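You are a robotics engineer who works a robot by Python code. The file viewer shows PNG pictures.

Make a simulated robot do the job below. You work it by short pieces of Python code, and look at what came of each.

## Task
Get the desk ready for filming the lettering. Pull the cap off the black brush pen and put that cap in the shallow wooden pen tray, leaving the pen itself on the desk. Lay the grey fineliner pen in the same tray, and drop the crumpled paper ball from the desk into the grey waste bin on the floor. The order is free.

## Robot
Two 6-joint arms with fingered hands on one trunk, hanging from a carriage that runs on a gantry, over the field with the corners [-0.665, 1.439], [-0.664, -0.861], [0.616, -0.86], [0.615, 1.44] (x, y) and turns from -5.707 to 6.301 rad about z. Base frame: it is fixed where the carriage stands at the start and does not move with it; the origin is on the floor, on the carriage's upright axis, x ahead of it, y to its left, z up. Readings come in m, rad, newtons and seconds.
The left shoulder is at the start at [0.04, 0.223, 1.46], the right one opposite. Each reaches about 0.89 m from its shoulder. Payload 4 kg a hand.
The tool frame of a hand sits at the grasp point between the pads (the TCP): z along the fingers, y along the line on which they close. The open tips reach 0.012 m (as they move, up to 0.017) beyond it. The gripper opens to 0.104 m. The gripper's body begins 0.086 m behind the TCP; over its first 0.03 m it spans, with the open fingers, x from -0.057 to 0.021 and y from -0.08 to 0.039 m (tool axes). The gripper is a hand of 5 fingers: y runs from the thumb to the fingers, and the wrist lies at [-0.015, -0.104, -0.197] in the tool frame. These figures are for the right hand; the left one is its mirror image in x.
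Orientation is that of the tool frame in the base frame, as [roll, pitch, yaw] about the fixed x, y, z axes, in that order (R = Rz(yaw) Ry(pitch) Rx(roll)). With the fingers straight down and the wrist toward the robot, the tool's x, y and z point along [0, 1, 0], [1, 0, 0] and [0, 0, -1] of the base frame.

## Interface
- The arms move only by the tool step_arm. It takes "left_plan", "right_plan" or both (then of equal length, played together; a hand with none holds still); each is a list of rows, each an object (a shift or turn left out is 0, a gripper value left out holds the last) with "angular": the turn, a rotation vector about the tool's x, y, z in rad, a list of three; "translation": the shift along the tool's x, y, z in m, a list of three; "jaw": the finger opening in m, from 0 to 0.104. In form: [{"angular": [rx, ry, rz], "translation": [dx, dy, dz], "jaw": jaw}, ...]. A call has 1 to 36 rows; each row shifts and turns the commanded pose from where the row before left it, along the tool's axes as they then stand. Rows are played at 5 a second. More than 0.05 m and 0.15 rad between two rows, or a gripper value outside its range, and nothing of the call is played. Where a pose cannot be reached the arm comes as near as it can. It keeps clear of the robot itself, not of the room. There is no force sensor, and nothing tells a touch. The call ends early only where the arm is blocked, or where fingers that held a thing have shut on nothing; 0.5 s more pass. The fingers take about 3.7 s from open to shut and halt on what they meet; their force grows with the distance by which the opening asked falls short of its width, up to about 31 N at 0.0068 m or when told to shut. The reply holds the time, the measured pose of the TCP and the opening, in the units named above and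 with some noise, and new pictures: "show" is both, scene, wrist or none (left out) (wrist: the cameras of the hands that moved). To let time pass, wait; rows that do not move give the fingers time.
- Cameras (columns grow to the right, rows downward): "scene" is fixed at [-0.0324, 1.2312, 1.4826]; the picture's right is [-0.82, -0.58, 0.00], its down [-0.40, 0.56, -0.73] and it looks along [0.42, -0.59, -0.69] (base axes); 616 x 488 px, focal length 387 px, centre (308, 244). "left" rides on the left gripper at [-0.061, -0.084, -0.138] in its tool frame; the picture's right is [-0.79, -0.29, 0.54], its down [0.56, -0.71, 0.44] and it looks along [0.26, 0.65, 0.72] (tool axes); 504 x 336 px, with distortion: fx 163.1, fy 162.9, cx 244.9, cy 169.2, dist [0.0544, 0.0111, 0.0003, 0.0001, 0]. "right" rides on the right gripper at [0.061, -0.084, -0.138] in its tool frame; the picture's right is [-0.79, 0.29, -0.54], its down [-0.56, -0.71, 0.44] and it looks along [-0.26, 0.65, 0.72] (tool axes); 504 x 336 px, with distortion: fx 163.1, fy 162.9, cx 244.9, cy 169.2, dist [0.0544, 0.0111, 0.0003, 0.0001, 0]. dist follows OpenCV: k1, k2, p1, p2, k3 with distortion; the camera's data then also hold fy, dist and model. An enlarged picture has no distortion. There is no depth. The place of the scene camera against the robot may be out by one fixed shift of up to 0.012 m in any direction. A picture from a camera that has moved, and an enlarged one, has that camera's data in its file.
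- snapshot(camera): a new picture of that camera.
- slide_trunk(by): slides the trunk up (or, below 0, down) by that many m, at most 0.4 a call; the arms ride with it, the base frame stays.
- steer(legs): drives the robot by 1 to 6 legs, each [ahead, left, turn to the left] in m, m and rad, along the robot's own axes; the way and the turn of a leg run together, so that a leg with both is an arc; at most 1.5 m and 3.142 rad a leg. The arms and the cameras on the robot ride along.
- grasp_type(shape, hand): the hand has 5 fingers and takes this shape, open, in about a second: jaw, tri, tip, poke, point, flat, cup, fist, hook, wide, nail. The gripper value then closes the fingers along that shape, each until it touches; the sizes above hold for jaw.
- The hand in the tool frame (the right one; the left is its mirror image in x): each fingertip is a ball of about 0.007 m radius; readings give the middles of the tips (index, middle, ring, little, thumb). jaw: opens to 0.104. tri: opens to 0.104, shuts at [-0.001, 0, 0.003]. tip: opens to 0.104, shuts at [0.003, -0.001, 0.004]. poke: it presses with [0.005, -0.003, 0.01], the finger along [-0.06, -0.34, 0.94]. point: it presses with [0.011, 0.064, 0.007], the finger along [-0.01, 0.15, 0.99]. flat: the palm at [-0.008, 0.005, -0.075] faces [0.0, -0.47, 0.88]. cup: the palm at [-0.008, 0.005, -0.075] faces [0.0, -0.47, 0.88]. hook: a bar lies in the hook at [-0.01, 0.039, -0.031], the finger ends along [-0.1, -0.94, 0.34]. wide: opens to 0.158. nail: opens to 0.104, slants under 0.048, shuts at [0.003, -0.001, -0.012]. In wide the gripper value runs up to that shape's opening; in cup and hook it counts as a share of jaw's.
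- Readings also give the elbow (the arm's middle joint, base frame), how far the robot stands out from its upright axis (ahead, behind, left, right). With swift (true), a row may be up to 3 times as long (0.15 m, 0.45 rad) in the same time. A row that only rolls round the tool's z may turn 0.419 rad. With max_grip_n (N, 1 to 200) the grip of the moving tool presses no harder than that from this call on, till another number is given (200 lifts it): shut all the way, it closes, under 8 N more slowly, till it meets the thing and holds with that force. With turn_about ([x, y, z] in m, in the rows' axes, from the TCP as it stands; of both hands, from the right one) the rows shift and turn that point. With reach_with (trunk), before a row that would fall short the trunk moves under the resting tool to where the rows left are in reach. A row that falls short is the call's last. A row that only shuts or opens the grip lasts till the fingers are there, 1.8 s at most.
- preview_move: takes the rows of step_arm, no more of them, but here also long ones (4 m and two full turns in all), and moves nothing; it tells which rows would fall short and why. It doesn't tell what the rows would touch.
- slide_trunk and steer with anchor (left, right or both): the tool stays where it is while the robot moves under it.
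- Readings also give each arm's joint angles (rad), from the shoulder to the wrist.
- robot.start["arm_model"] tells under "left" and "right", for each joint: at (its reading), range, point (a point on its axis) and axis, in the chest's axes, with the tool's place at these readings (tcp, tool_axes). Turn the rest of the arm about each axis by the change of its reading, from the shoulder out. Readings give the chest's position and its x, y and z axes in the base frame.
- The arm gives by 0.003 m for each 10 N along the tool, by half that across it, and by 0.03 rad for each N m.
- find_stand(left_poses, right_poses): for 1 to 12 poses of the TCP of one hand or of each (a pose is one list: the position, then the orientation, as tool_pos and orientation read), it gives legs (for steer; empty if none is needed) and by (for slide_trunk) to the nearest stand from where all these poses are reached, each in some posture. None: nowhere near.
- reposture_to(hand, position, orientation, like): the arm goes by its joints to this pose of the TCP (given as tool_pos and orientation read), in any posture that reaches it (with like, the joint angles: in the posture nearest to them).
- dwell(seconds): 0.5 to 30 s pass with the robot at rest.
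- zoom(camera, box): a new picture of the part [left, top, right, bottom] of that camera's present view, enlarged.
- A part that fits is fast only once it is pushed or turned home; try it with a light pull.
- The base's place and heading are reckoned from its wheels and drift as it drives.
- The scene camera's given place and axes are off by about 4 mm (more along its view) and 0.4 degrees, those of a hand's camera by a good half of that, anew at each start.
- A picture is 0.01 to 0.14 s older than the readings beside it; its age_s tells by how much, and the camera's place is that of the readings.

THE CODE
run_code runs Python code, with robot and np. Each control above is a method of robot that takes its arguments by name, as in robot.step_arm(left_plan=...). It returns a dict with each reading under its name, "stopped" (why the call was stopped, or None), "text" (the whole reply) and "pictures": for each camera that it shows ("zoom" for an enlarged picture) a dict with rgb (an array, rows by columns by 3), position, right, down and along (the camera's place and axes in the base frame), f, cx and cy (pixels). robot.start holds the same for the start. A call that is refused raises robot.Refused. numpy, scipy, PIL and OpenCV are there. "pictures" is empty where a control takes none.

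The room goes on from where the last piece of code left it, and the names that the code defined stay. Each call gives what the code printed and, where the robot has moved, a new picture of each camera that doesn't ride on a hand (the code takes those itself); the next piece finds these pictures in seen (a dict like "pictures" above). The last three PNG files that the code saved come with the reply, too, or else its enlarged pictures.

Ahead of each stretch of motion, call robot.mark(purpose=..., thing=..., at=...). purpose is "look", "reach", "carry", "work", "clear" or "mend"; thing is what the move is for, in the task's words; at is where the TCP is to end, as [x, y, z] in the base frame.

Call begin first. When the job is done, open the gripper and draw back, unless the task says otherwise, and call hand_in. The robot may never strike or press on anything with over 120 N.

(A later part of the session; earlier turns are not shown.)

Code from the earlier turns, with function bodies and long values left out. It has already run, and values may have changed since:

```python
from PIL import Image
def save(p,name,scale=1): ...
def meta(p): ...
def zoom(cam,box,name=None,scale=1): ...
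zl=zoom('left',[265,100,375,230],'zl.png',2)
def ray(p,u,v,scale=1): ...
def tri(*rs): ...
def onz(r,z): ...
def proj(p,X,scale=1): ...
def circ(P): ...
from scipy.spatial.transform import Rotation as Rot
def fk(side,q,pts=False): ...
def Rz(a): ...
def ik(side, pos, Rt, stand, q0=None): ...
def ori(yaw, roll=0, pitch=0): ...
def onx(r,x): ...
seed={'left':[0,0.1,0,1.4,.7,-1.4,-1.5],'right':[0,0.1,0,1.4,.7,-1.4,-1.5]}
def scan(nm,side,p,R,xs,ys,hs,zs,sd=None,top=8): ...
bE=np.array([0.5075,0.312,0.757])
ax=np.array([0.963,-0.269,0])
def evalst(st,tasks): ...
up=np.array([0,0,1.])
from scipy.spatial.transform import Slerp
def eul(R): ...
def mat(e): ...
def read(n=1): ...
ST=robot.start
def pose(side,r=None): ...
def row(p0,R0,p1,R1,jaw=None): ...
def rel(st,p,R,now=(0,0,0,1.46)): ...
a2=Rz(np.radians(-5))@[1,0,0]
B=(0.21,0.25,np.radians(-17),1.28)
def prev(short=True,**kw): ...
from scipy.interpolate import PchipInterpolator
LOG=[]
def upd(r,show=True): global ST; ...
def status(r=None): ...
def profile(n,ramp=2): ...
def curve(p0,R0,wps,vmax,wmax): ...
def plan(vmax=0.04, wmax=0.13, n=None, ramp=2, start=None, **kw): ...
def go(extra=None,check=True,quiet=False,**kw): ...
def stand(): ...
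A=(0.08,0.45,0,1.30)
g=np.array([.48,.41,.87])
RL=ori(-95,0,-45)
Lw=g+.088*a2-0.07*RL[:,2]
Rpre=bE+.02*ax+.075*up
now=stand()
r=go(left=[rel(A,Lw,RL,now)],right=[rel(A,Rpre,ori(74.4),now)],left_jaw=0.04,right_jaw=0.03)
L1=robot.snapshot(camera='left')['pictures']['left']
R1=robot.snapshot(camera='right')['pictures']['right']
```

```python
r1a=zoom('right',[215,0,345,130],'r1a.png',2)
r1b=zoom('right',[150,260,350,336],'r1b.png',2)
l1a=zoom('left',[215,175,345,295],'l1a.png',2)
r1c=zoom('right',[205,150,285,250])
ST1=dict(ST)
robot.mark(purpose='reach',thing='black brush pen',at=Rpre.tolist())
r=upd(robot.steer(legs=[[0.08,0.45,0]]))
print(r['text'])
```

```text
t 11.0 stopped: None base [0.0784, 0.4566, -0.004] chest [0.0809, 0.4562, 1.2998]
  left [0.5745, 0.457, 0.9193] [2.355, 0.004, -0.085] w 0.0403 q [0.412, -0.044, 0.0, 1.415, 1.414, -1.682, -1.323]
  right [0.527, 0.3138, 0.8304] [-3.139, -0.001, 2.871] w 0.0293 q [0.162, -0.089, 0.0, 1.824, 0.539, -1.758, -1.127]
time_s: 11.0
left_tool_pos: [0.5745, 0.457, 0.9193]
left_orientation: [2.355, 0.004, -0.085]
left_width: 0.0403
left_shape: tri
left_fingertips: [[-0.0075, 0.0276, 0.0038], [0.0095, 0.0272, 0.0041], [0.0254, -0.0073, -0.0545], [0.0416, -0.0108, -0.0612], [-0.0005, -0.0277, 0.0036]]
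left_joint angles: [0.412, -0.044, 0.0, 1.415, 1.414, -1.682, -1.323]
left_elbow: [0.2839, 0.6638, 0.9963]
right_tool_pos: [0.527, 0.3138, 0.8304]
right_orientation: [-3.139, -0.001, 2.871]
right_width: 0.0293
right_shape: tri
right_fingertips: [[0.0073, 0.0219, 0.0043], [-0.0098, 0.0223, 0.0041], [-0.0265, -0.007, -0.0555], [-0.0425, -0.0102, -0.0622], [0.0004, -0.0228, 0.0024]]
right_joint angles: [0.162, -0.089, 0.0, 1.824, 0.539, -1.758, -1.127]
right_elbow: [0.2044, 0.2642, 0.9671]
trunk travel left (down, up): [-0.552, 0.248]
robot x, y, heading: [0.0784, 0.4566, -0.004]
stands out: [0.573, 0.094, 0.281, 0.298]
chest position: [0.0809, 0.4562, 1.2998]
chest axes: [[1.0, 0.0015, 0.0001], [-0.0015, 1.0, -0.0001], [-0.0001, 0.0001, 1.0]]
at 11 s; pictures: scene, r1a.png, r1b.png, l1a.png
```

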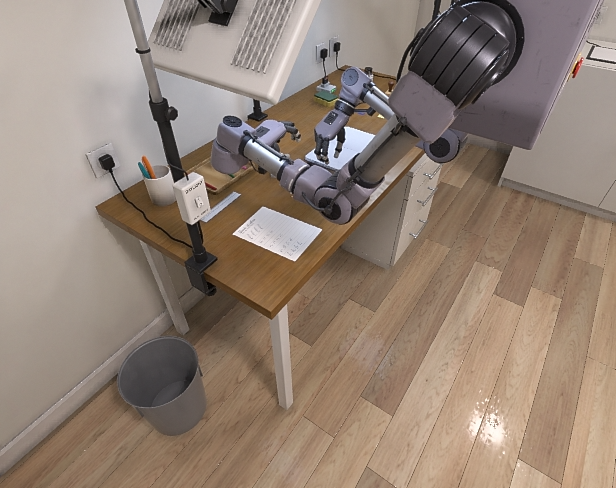

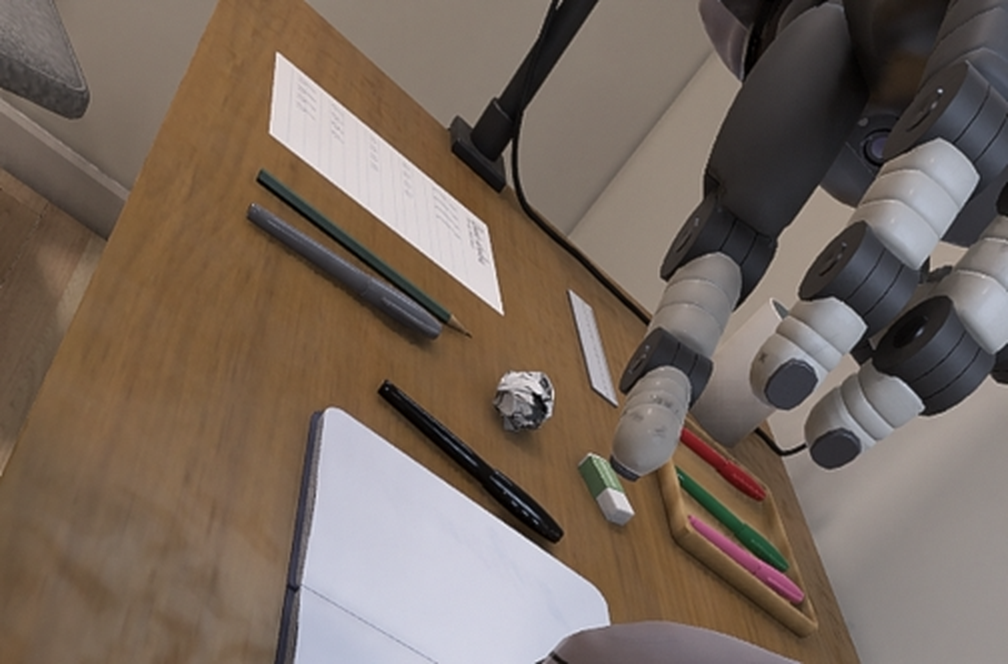

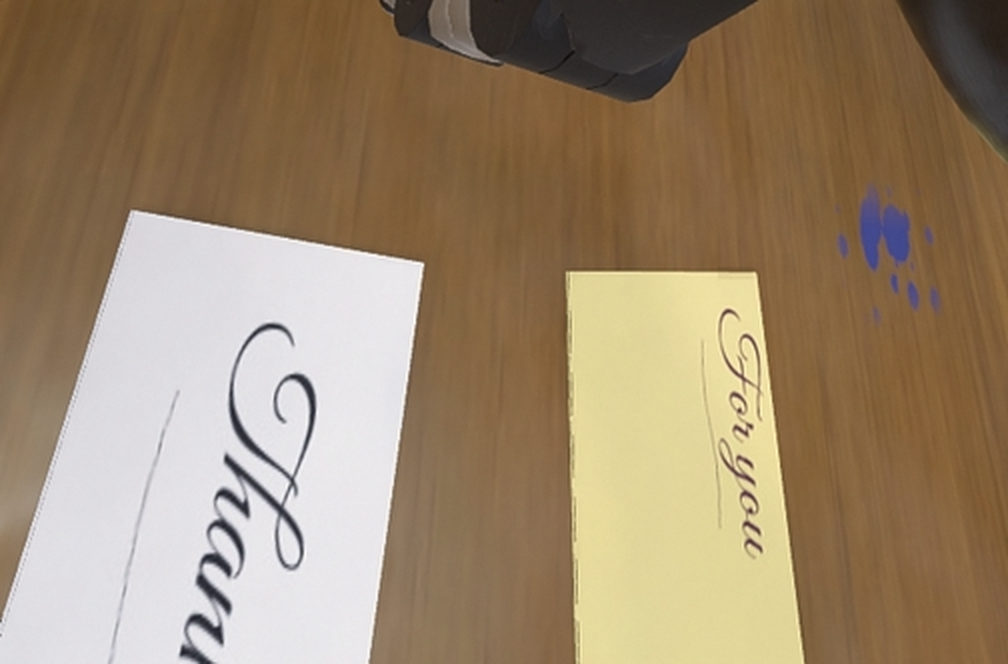

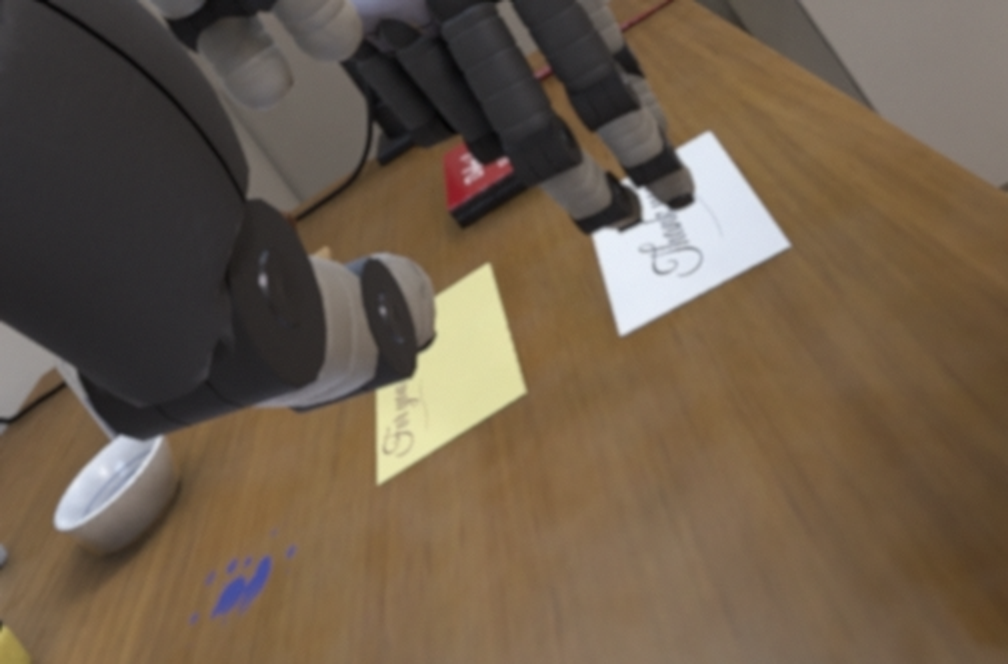

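```python
ST2=dict(ST)
L2=robot.snapshot(camera='left')['pictures']['left']; save(L2,'L2.png',2)
R2=robot.snapshot(camera='right')['pictures']['right']; save(R2,'R2.png',2)
s2=zoom('scene',[270,100,370,180],'s2.png',1.5)
for a,b in [((132,210),(791,245)),((424,263),(620,336)),((566,271),(527,392)),((757,272),(377,486)),((843,245),(292,552))]:
    print(*tri(ray(r1b,*a,2),ray(l1a,*b,2)))
for n,a,b in [('pencil tip',(471,337),(309,360)),('paper',(503,315),(166,397)),('black end',(383,387),(645,294)),('cap end',(560,538),(542,92)),('grey end',(252,211),(611,573)),('grey cap',(439,332),(405,354)),('ball',(524,401),(376,245))]:
    print(n,*tri(ray(r1a,*a,2),ray(zl,*b,2)))
```

```text
[ 0.4201 -0.2024  0.7413] [np.float64(0.000543603306858516), np.float64(0.0005436033068585318)]
[ 0.4961 -0.2081  0.7409] [np.float64(0.00020409671393375263), np.float64(0.00020409671393369362)]
[ 0.5417 -0.2074  0.7407] [np.float64(0.0003115981232576666), np.float64(0.00031159812325771725)]
[ 0.6186 -0.2037  0.7403] [np.float64(0.00026548629442782175), np.float64(0.0002654862944276248)]
[ 0.6628 -0.1937  0.7401] [np.float64(0.00040237615565444037), np.float64(0.0004023761556544831)]
pencil tip [0.5865 0.4553 0.7409] [np.float64(0.000618047232538362), np.float64(0.000618047232538498)]
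paper [0.6255 0.5436 0.7366] [np.float64(0.0006928531054075541), np.float64(0.0006928531054076353)]
black end [0.5135 0.3077 0.7427] [np.float64(0.0010847606904626547), np.float64(0.001084760690462666)]
cap end [0.6451 0.2712 0.7472] [np.float64(0.00035191447723177324), np.float64(0.0003519144772318696)]
grey end [0.4158 0.394  0.7427] [np.float64(0.00212745773927876), np.float64(0.0021274577392789043)]
grey cap [0.5525 0.4106 0.7469] [np.float64(0.0007046212947262009), np.float64(0.0007046212947260041)]
ball [0.619  0.3893 0.7526] [np.float64(0.0011522706755101495), np.float64(0.0011522706755100853)]
at 11 s; pictures: L2.png, R2.png, s2.png
```

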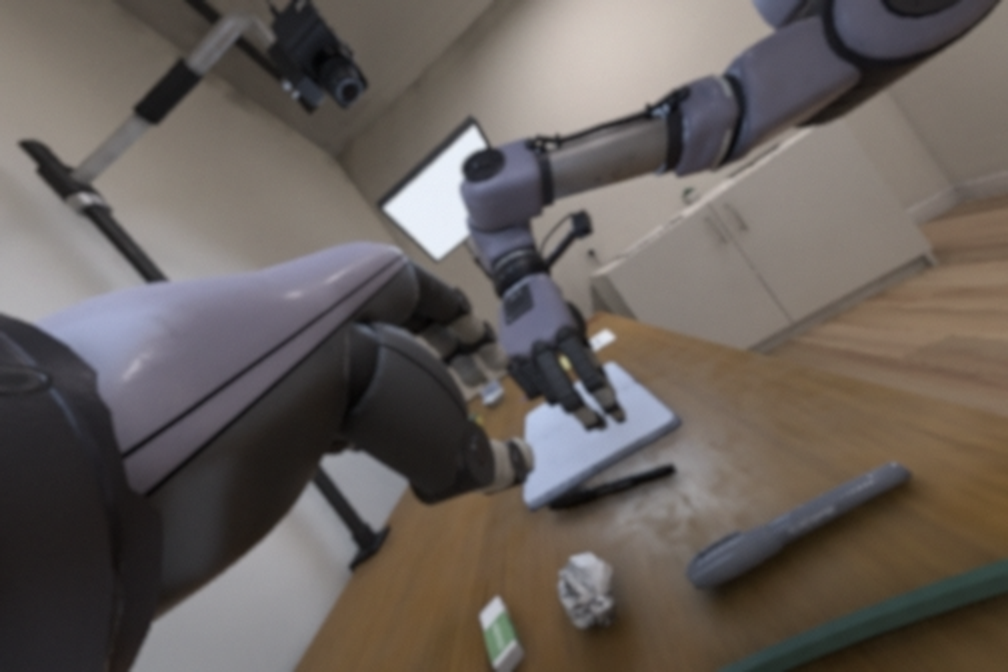

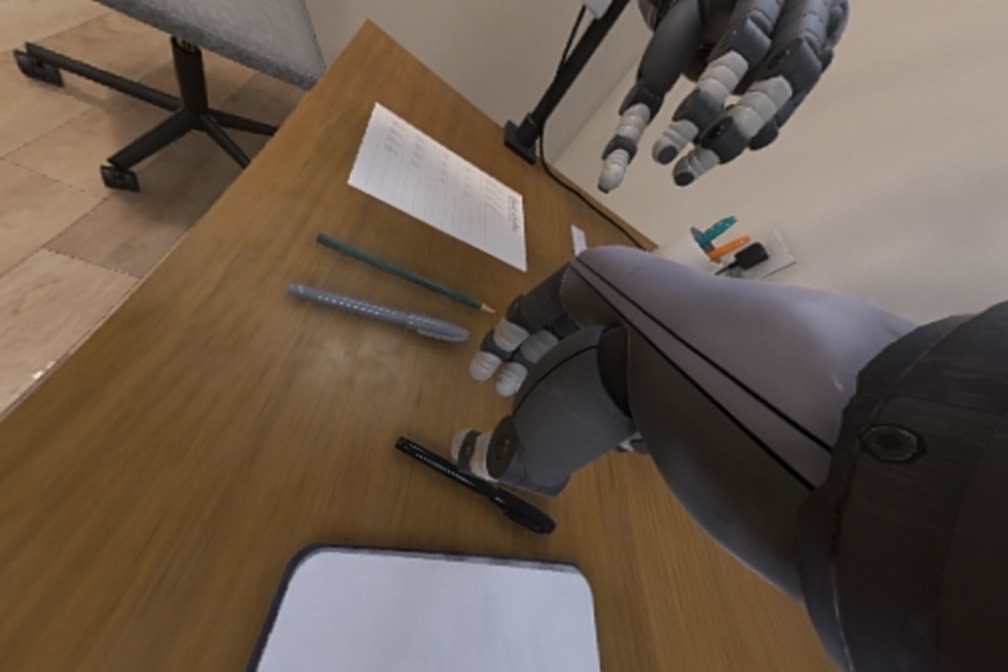

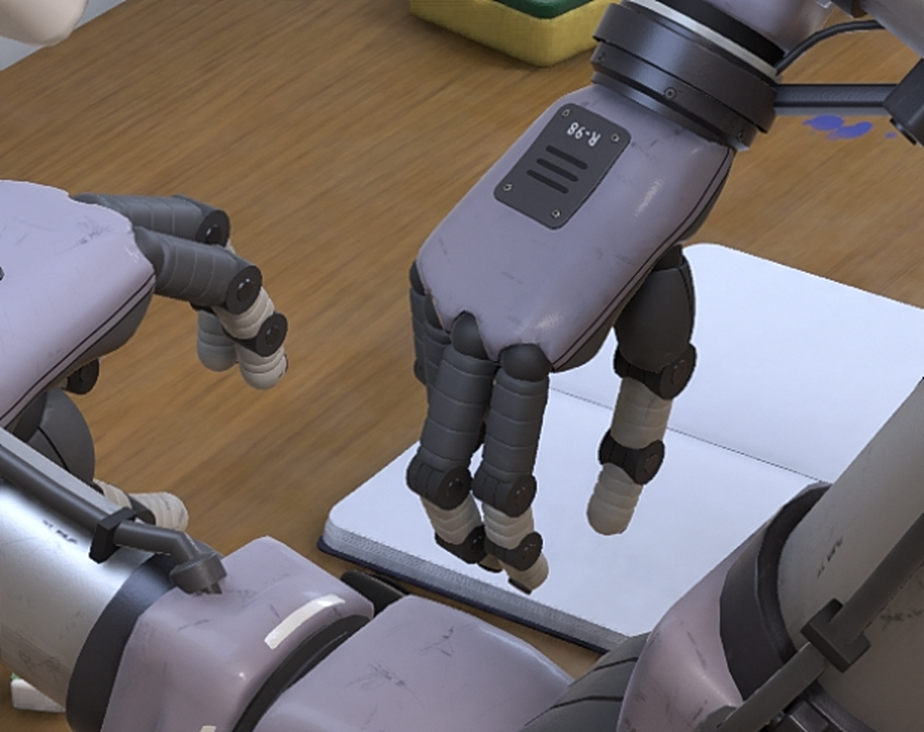

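```python
r2a=zoom('right',[185,170,295,280],'r2a.png',2)
r2b=zoom('right',[135,85,275,185],'r2b.png',2)
l2a=zoom('left',[255,185,355,275],'l2a.png',2)
l2b=zoom('left',[235,215,470,336])
```

```text
at 11 s; pictures: r2a.png, r2b.png, l2a.png
```

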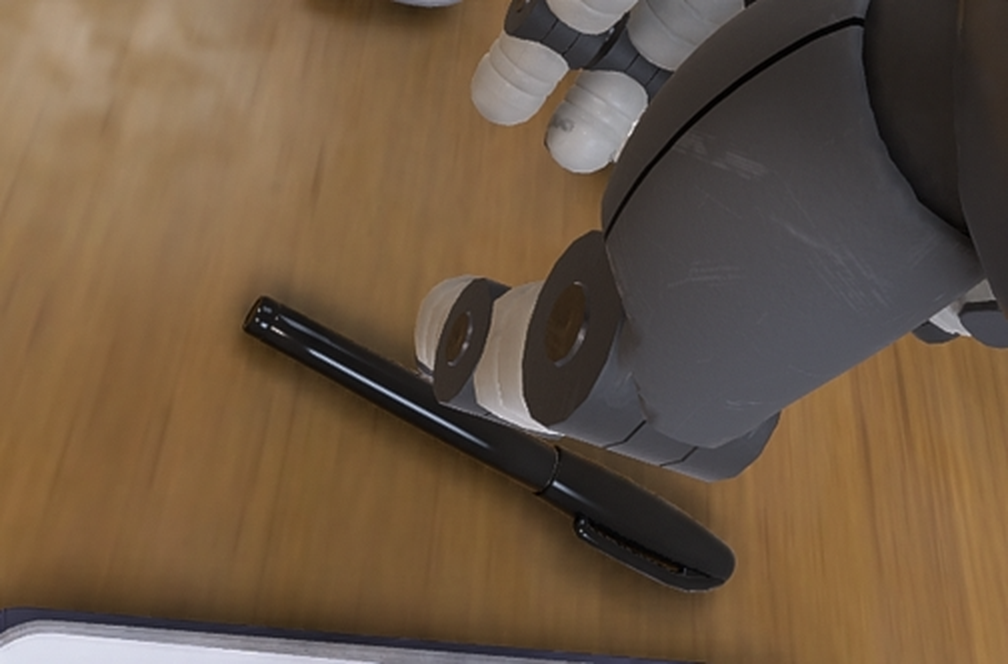

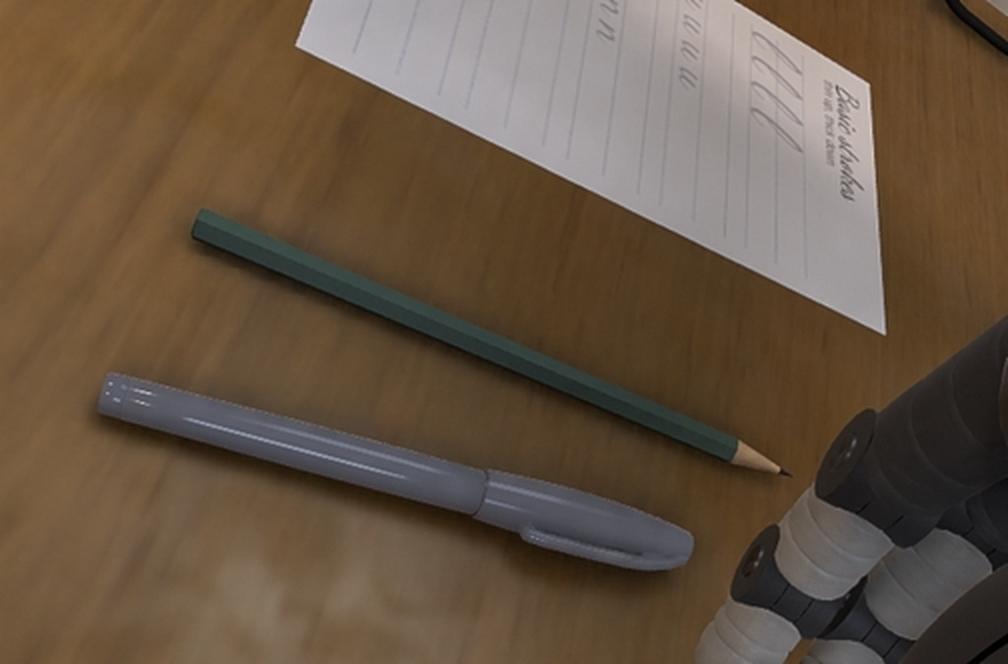

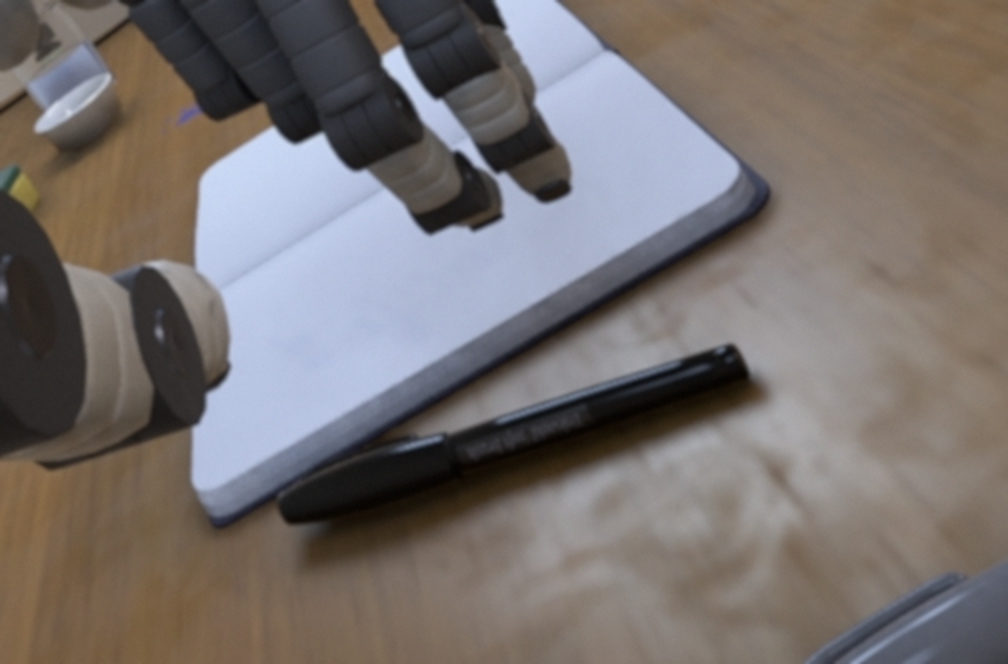

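```python
from PIL import ImageDraw
for n,a,b in [('end',(252,314),(742,360)),('joint',(548,471),(452,455)),('cap end',(733,573),(281,507))]:
    print(n,*tri(ray(r2a,*a,2),ray(l2a,*b,2)),'R only',onz(ray(r2a,*a,2),0.7465),'L only',onz(ray(l2a,*b,2),0.7465))
def tips(side,r=None):
    r=r or ST; p,R=pose(side,r); return np.array(r[side+'_fingertips'])@R.T+p
def overlay(p,name,pts,rad=0.007,scale=2,lines=()):
    im=Image.fromarray(np.asarray(p['rgb']).astype(np.uint8)); im=im.resize((int(im.width*scale),int(im.height*scale)),Image.LANCZOS); d=ImageDraw.Draw(im)
    for X in pts:
        v=X-p['position']; 
        if v@p['along']<=0.02: continue
        v/=np.linalg.norm(v); e1=np.cross(v,[0.3,0.2,1]); e1/=np.linalg.norm(e1); e2=np.cross(v,e1)
        c=[tuple(proj(p,X+rad*(np.cos(t)*e1+np.sin(t)*e2),scale)) for t in np.linspace(0,2*np.pi,40)]
        d.line(c,fill=(255,0,0),width=1)
    for a,b in lines: d.line([tuple(proj(p,a,scale)),tuple(proj(p,b,scale))],fill=(0,255,0),width=1)
    im.save(name)
T=np.r_[tips('right')[[0,1,4]],tips('left')[[0,1,4]]]
overlay(r2a,'o1.png',T); overlay(l2a,'o2.png',T)
r2c=zoom('right',[285,40,375,110]); overlay(r2c,'o3.png',T)
for n,a,z in [('paper',(885,335),.74),('pencil tip',(793,476),.7435),('grey end',(101,392),.746),('grey cap',(692,548),.7475),('joint',(483,493),.747)]: print(n,onz(ray(r2b,*a,2),z))
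def width(p,a,b,X,scale=2):
    d1=ray(p,*a,scale)[1]; d2=ray(p,*b,scale)[1]; return np.arccos(d1@d2)*np.linalg.norm(X-p['position'])
print('barrel end d',width(r2a,(262,296),(243,331),np.array([.513,.309,.746])),'barrel mid',width(r2a,(401,365),(378,407),np.array([.545,.3,.746])),'cap',width(r2a,(640,482),(612,538),np.array([.61,.28,.746])))
```

```text
end [0.5126 0.3099 0.7446] [np.float64(0.0009188617972039322), np.float64(0.0009188617972038566)] R only [0.5129 0.3093 0.7465] L only [0.5118 0.3132 0.7465]
joint [0.5915 0.2888 0.7469] [np.float64(0.0005915401372998439), np.float64(0.0005915401372999574)] R only [0.5924 0.2888 0.7465] L only [0.591  0.2888 0.7465]
cap end [0.647  0.2727 0.7491] [np.float64(0.0009708284223678286), np.float64(0.0009708284223677524)] R only [0.6507 0.2729 0.7465] L only [0.6474 0.2696 0.7465]
paper [0.625  0.5418 0.74  ]
pencil tip [0.5874 0.4562 0.7435]
grey end [0.4161 0.3941 0.746 ]
grey cap [0.5546 0.4134 0.7475]
joint [0.497  0.4052 0.747 ]
barrel end d 0.008088647963319245 barrel mid 0.010108706649151197 cap 0.014230370431662288
at 11 s; pictures: o1.png, o2.png, o3.png
```

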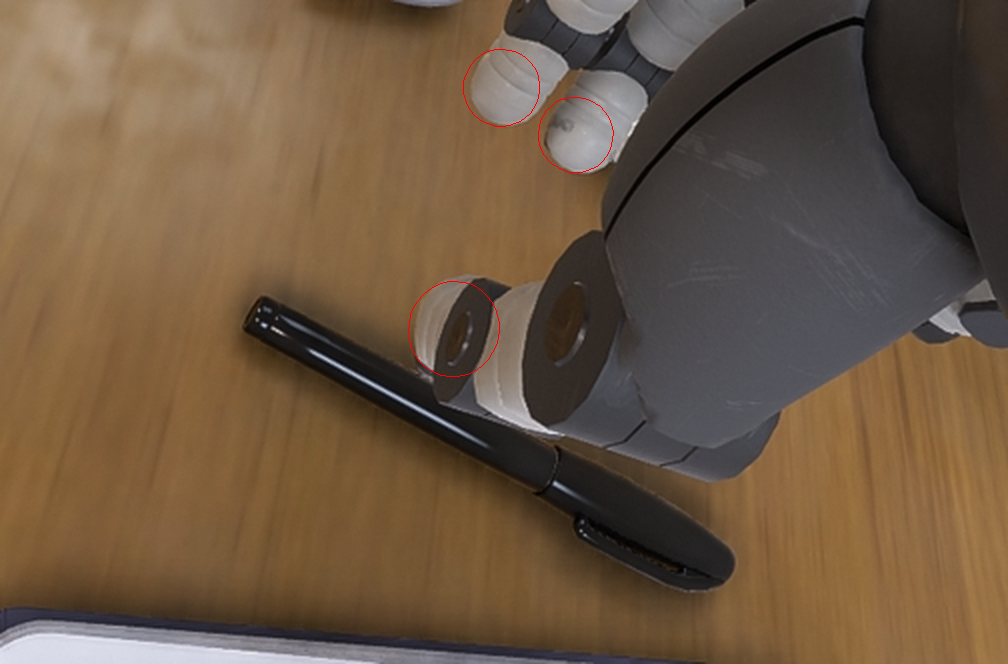

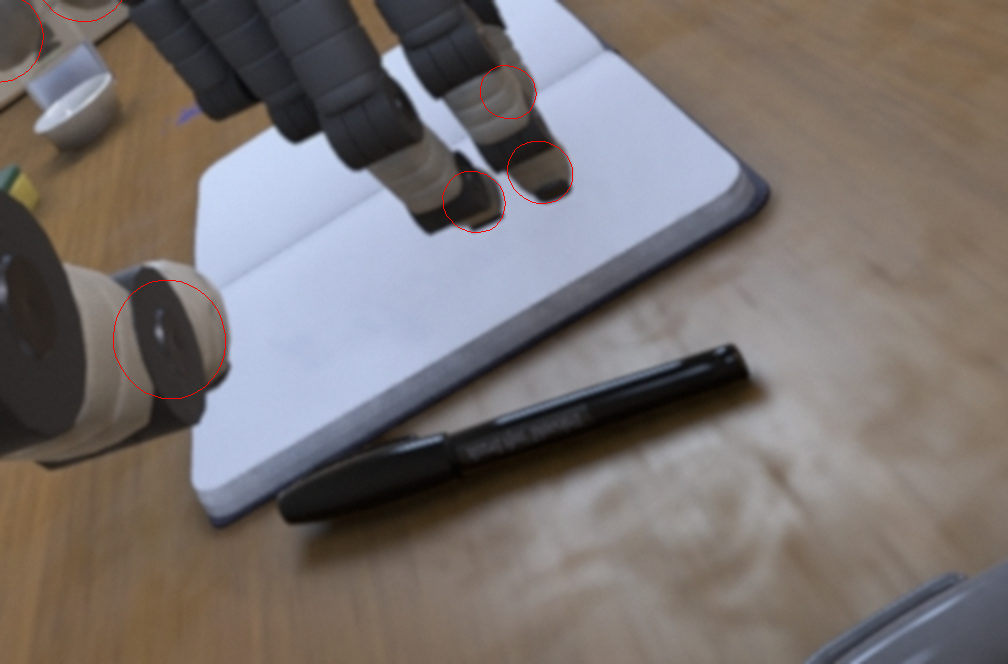

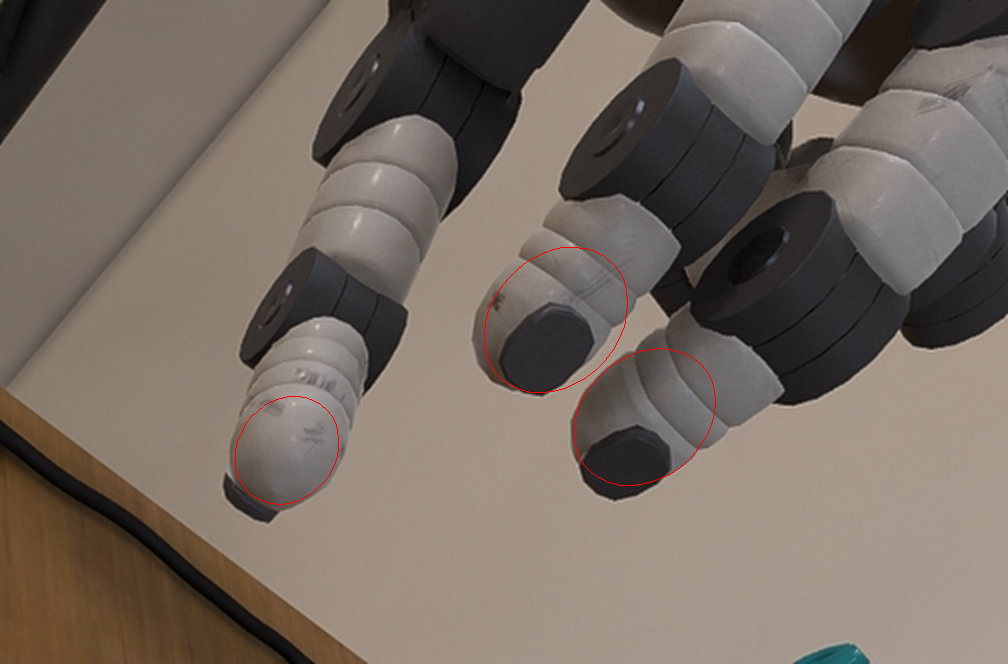

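```python
ZD=0.740
bE=np.array([0.5128,0.3095,0.7447]); ax=Rz(np.radians(-15.1))@[1,0,0]
Rg=ori(74.9); pg=bE+0.022*ax; pg[2]=0.7522
robot.mark(purpose='reach',thing='black brush pen',at=pg.tolist())
r=go(right=[(pg+0.02*up,Rg,0.02),(pg,Rg,0.008)],right_jaw=0.024,ramp=1)
print(r['right_fingertips'])
r3a=zoom('right',[195,160,305,265],'r3a.png',2)
l3a=zoom('left',[280,205,350,265],'l3a.png',2)
```

```text
t 12.7 stopped: None base [0.0785, 0.4571, -0.004] chest [0.0806, 0.457, 1.2986]
  left [0.5745, 0.4587, 0.9185] [2.358, 0.003, -0.085] w 0.0403 q [0.412, -0.044, 0.0, 1.417, 1.414, -1.682, -1.323]
  right [0.5339, 0.3031, 0.7533] [-3.14, -0.003, 2.879] w 0.0225 q [0.162, -0.042, 0.0, 1.574, 0.579, -1.552, -1.26]
[[0.0068, 0.0188, 0.0046], [-0.01, 0.0188, 0.0034], [-0.0265, -0.007, -0.0555], [-0.0425, -0.0102, -0.0622], [-0.0001, -0.0195, 0.0026]]
at 13 s; pictures: scene, r3a.png, l3a.png
```

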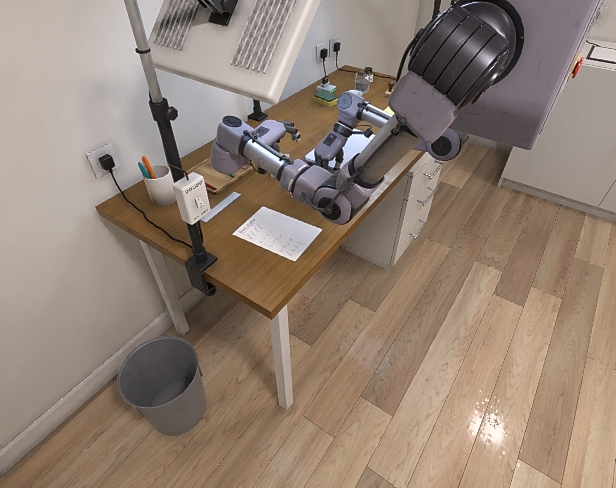

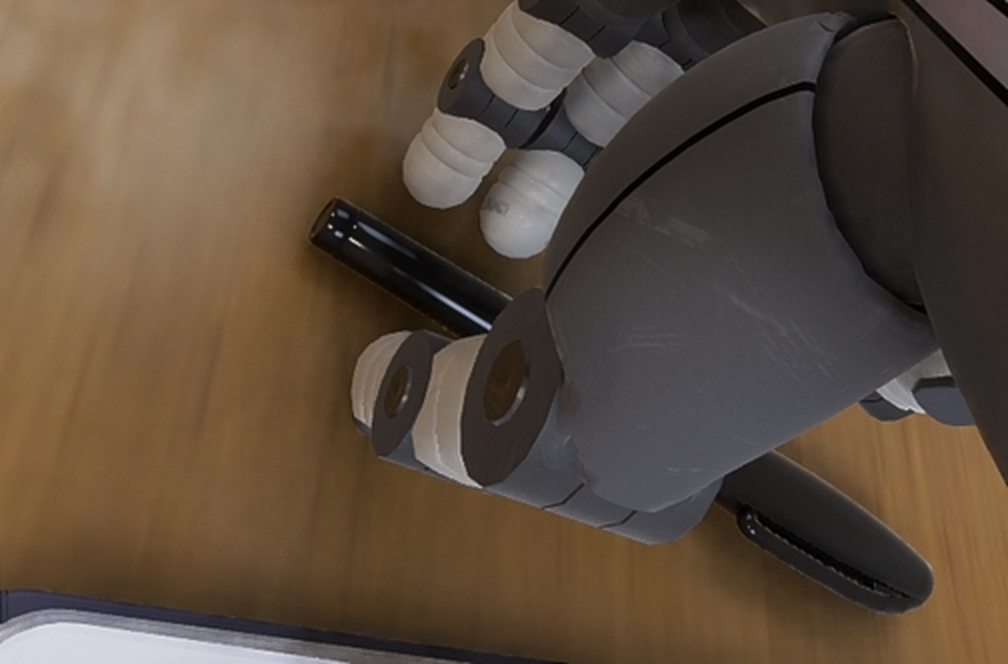

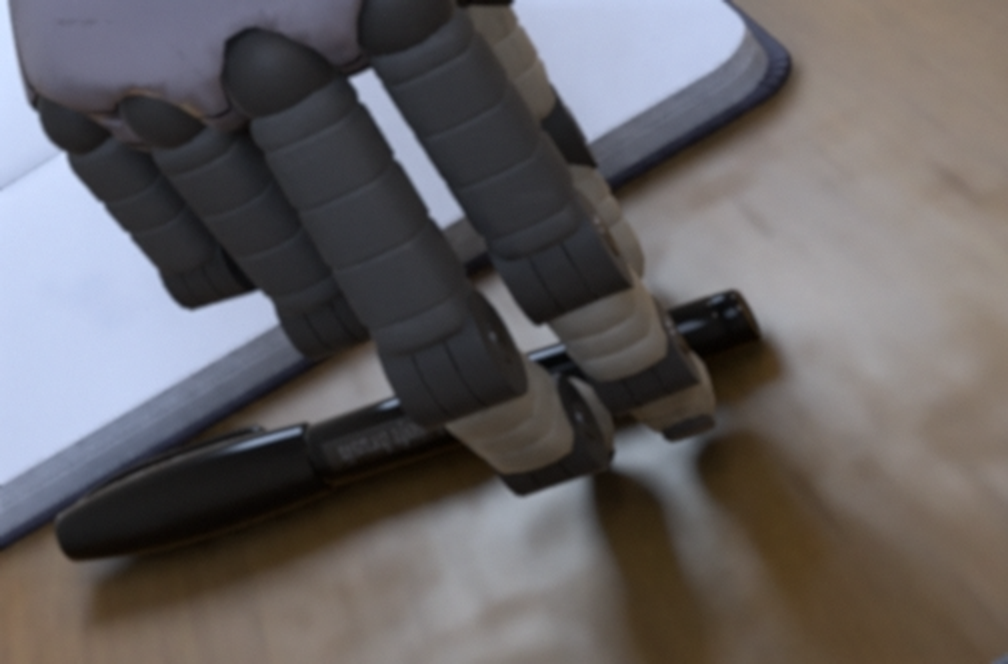

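```python
r=upd(robot.step_arm(right_plan=[{'translation':[0,0.0004,0.0019]},{'jaw':0.0},{'jaw':0.0}],max_grip_n=20))
print(r['right_fingertips']); print([l for l in r['text'].split('\n') if ':' not in l or 'grip' in l or 'hold' in l])
r4a=zoom('right',[195,160,305,265],'r4a.png',2)
l4a=zoom('left',[280,205,350,265],'l4a.png',2)
```

```text
t 14.7 stopped: None base [0.0785, 0.4571, -0.004] chest [0.0807, 0.457, 1.2986]
  left [0.5746, 0.4587, 0.9186] [2.357, 0.003, -0.085] w 0.0403 q [0.412, -0.044, 0.0, 1.415, 1.414, -1.682, -1.323]
  right [0.5347, 0.3051, 0.7527] [-3.14, -0.001, 2.88] w 0.0008 q [0.162, -0.042, 0.0, 1.574, 0.578, -1.55, -1.262]
[[0.0058, 0.0071, 0.0043], [-0.0099, 0.007, 0.0034], [-0.0257, -0.0075, -0.0618], [-0.0419, -0.0109, -0.0674], [0.0005, -0.0101, 0.0035]]
[]
at 15 s; pictures: scene, r4a.png, l4a.png
```

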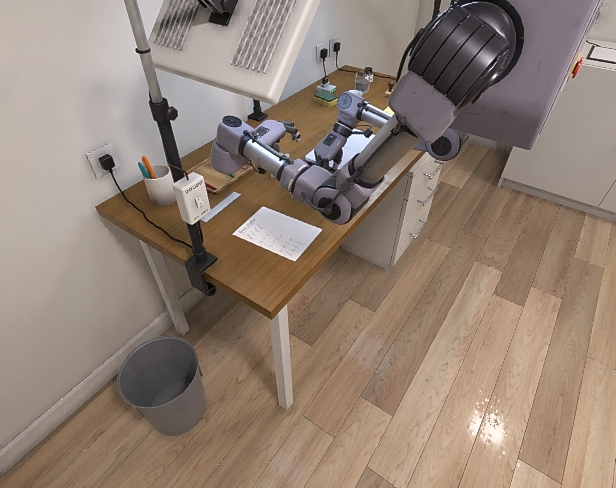

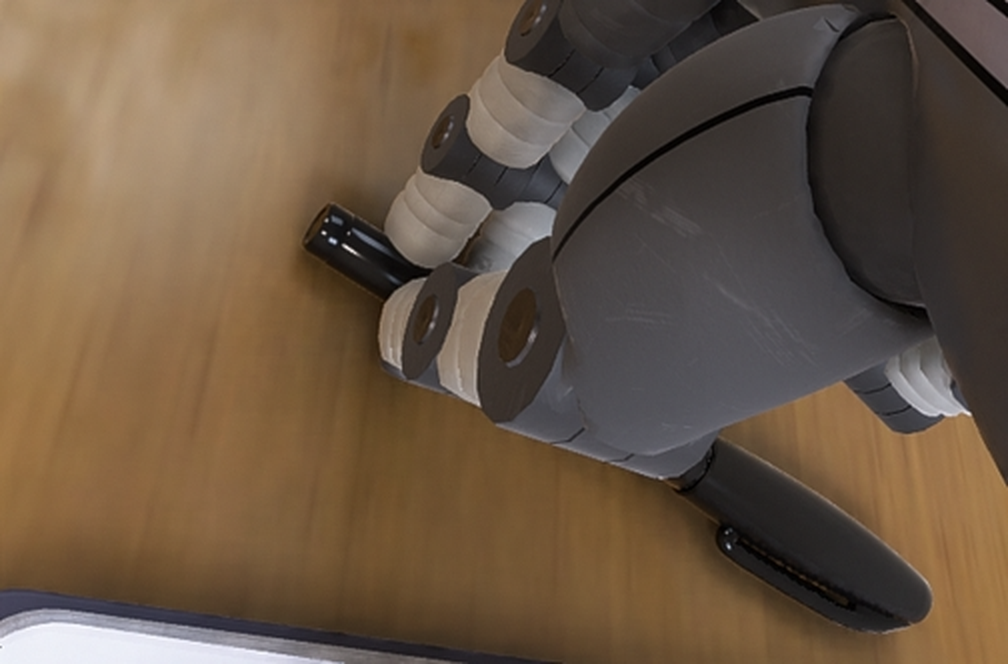

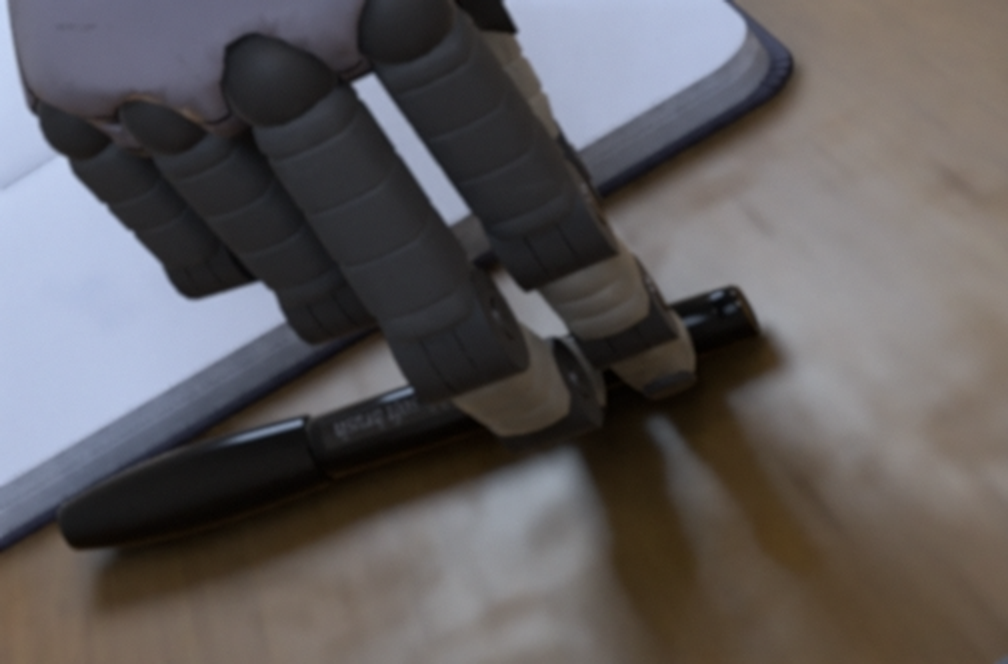

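```python
ST4=dict(ST); ST3={**ST,**LOG[-2]}
for n,a,b,c in [('end',(321,220),(749,312),(252,314)),('cap end',(932,590),(59,540),(733,573))]:
    print(n,'r3+l3',*tri(ray(r3a,*a,2),ray(l3a,*b,2)),'r3+r2',*tri(ray(r3a,*a,2),ray(r2a,*c,2)))
for n,a,b in [('end',(316,224),(749,310)),('cap end',(929,608),(62,528)),('joint',(700,467),(318,447))]:
    print(n,'r4+l4',*tri(ray(r4a,*a,2),ray(l4a,*b,2)))
print(tips('right',ST3)[[0,1,4]]); print(tips('right',ST4)[[0,1,4]])
print('index tri 3',*tri(ray(r3a,441,171,2),ray(l3a,673,395,2)))
print('index tri 4',*tri(ray(r4a,424,229,2),ray(l4a,656,357,2)))
overlay(r4a,'o1.png',tips('right')[[0,1,4]]); overlay(l4a,'o2.png',tips('right')[[0,1,4]]); overlay(l3a,'o3.png',tips('right',ST3)[[0,1,4]])
print(LOG[-1]['text'])
for p,s in ((r2a,ST2),(r3a,ST3),(r4a,ST4)):
    P,R=pose('right',s); print(R.T@(p['position']-P),R.T@p['along'],R.T@p['right'])
```

```text
end r3+l3 [0.5124 0.3098 0.7438] [np.float64(0.001380109949378889), np.float64(0.001380109949379002)] r3+r2 [0.5142 0.3102 0.7426] [np.float64(0.0001380108490796664), np.float64(0.00013801084907948984)]
cap end r3+l3 [0.6474 0.2731 0.7481] [np.float64(0.001374690550402437), np.float64(0.0013746905504022897)] r3+r2 [0.6484 0.2727 0.749 ] [np.float64(7.455505999302229e-05), np.float64(7.455505999318412e-05)]
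end r4+l4 [0.5119 0.3096 0.7439] [np.float64(0.0009620715326455131), np.float64(0.0009620715326456307)]
cap end r4+l4 [0.6463 0.2706 0.7484] [np.float64(0.0012821492375492635), np.float64(0.0012821492375489328)]
joint r4+l4 [0.5907 0.2863 0.7464] [np.float64(0.0012970856654152011), np.float64(0.001297085665415058)]
[[0.5322 0.323  0.7487]
 [0.5484 0.3187 0.7498]
 [0.5289 0.2842 0.7507]]
[[0.5309 0.3135 0.7484]
 [0.5461 0.3093 0.7493]
 [0.5316 0.2955 0.7492]]
index tri 3 [0.531  0.3237 0.7477] [np.float64(0.0016908780257823919), np.float64(0.0016908780257822854)]
index tri 4 [0.5295 0.3131 0.7474] [np.float64(0.0012809988962924899), np.float64(0.001280998896292496)]
time_s: 14.7
left_tool_pos: [0.5746, 0.4587, 0.9186]
left_orientation: [2.357, 0.003, -0.085]
left_width: 0.0403
left_shape: tri
left_fingertips: [[-0.0075, 0.0276, 0.0038], [0.0095, 0.0272, 0.0041], [0.0254, -0.0073, -0.0545], [0.0416, -0.0108, -0.0612], [-0.0005, -0.0277, 0.0036]]
left_joint angles: [0.412, -0.044, 0.0, 1.415, 1.414, -1.682, -1.323]
left_elbow: [0.2839, 0.6638, 0.9963]
right_tool_pos: [0.5347, 0.3051, 0.7527]
right_orientation: [-3.14, -0.001, 2.88]
right_width: 0.0008
right_shape: tri
right_fingertips: [[0.0058, 0.0071, 0.0043], [-0.0099, 0.007, 0.0034], [-0.0257, -0.0075, -0.0618], [-0.0419, -0.0109, -0.0674], [0.0005, -0.0101, 0.0035]]
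right_joint angles: [0.162, -0.042, 0.0, 1.574, 0.578, -1.55, -1.262]
right_elbow: [0.2071, 0.2489, 0.9648]
right joints allow a turn about the tool's z of: [0.698, -1.222]
trunk travel left (down, up): [-0.552, 0.248]
robot x, y, heading: [0.0785, 0.4571, -0.004]
stands out: [0.573, 0.094, 0.281, 0.307]
chest position: [0.0807, 0.457, 1.2986]
chest axes: [[1.0, 0.0015, 0.0001], [-0.0015, 1.0, -0.0001], [-0.0001, 0.0001, 1.0]]
[ 0.0598 -0.0837 -0.1385] [-0.2584  0.6468  0.7176] [-0.7877  0.2891 -0.5442]
[ 0.06   -0.0833 -0.1373] [-0.2567  0.6465  0.7184] [-0.7891  0.2891 -0.542 ]
[ 0.061  -0.0848 -0.1383] [-0.2582  0.6462  0.7183] [-0.7882  0.2891 -0.5432]
at 15 s; pictures: o1.png, o2.png, o3.png
```

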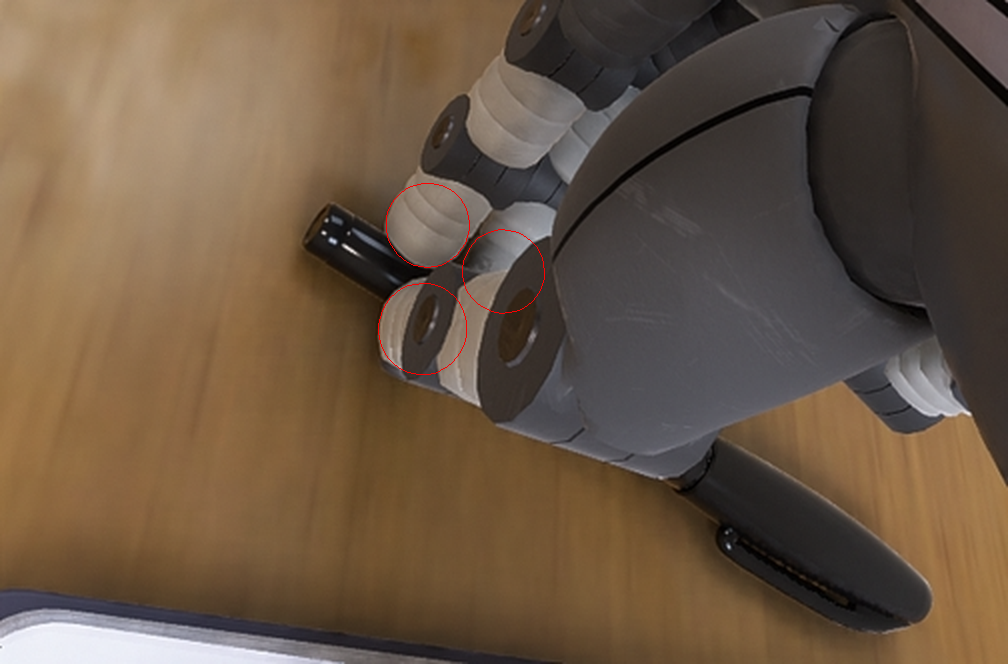

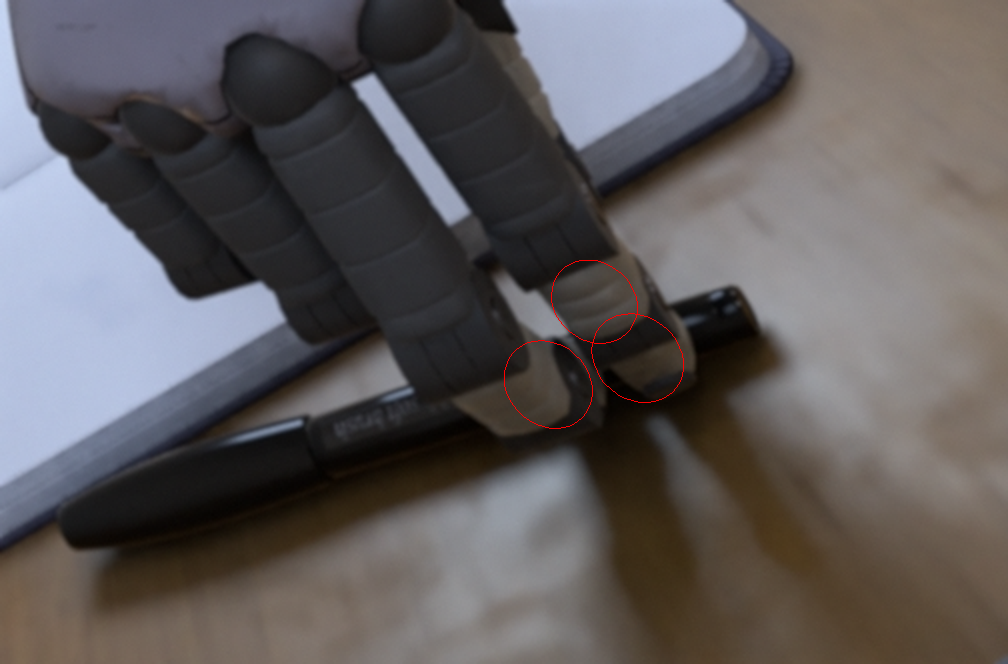

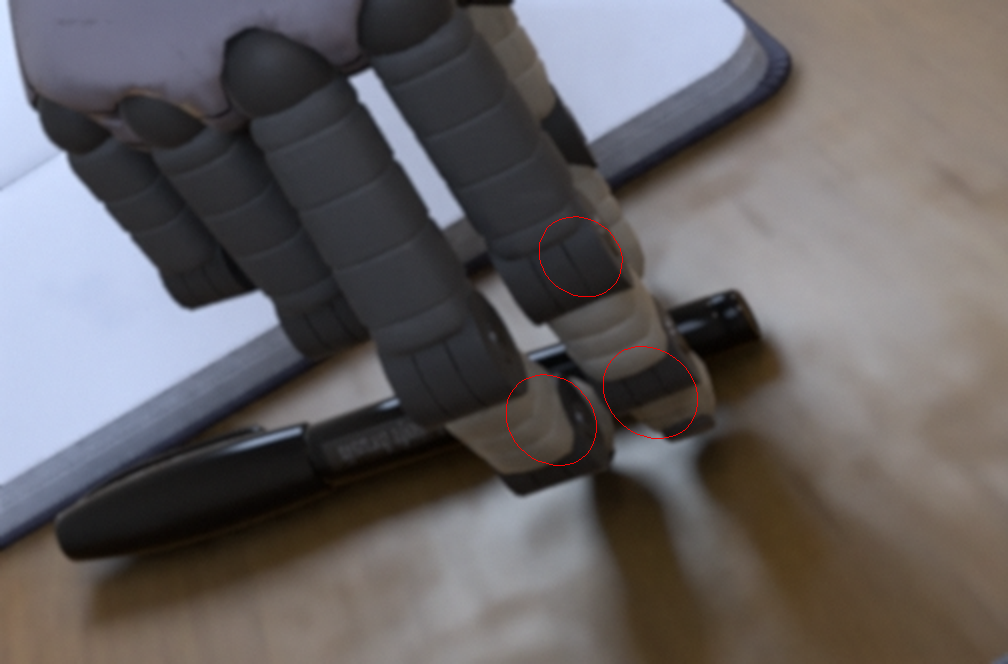

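```python
robot.mark(purpose='mend',thing='black brush pen',at=[float(pg[0]),float(pg[1]),0.7503])
r=upd(robot.step_arm(right_plan=[{'jaw':0.015},{'translation':[0,-0.0005,0.0012],'angular':[-0.02,0,0]}] if (Rg@Rot.from_rotvec([-0.02,0,0]).as_matrix()@[0,-1,0])[2]<0 else [{'jaw':0.015},{'translation':[0,-0.0005,0.0012],'angular':[0.02,0,0]}]))
print(r['right_fingertips']); print(tips('right')[[0,1,4]])
r5a=zoom('right',[195,160,305,265],'r5a.png',2)
l5a=zoom('left',[280,205,350,265],'l5a.png',2)
```

```text
t 16.4 stopped: None base [0.0785, 0.4571, -0.004] chest [0.0806, 0.4571, 1.2986]
  left [0.5745, 0.4588, 0.9185] [2.358, 0.005, -0.086] w 0.0403 q [0.412, -0.044, 0.0, 1.417, 1.414, -1.682, -1.323]
  right [0.5357, 0.3025, 0.7502] [3.126, 0.001, 2.878] w 0.0156 q [0.157, -0.031, 0.0, 1.571, 0.604, -1.536, -1.269]
[[0.0059, 0.011, 0.0029], [-0.01, 0.0106, 0.0017], [-0.0266, -0.0075, -0.0587], [-0.0416, -0.0095, -0.0654], [0.0012, -0.0068, -0.0005]]
[[0.5329 0.3147 0.7475]
 [0.5481 0.3102 0.7487]
 [0.5328 0.2962 0.7506]]
at 17 s; pictures: scene, r5a.png, l5a.png
```

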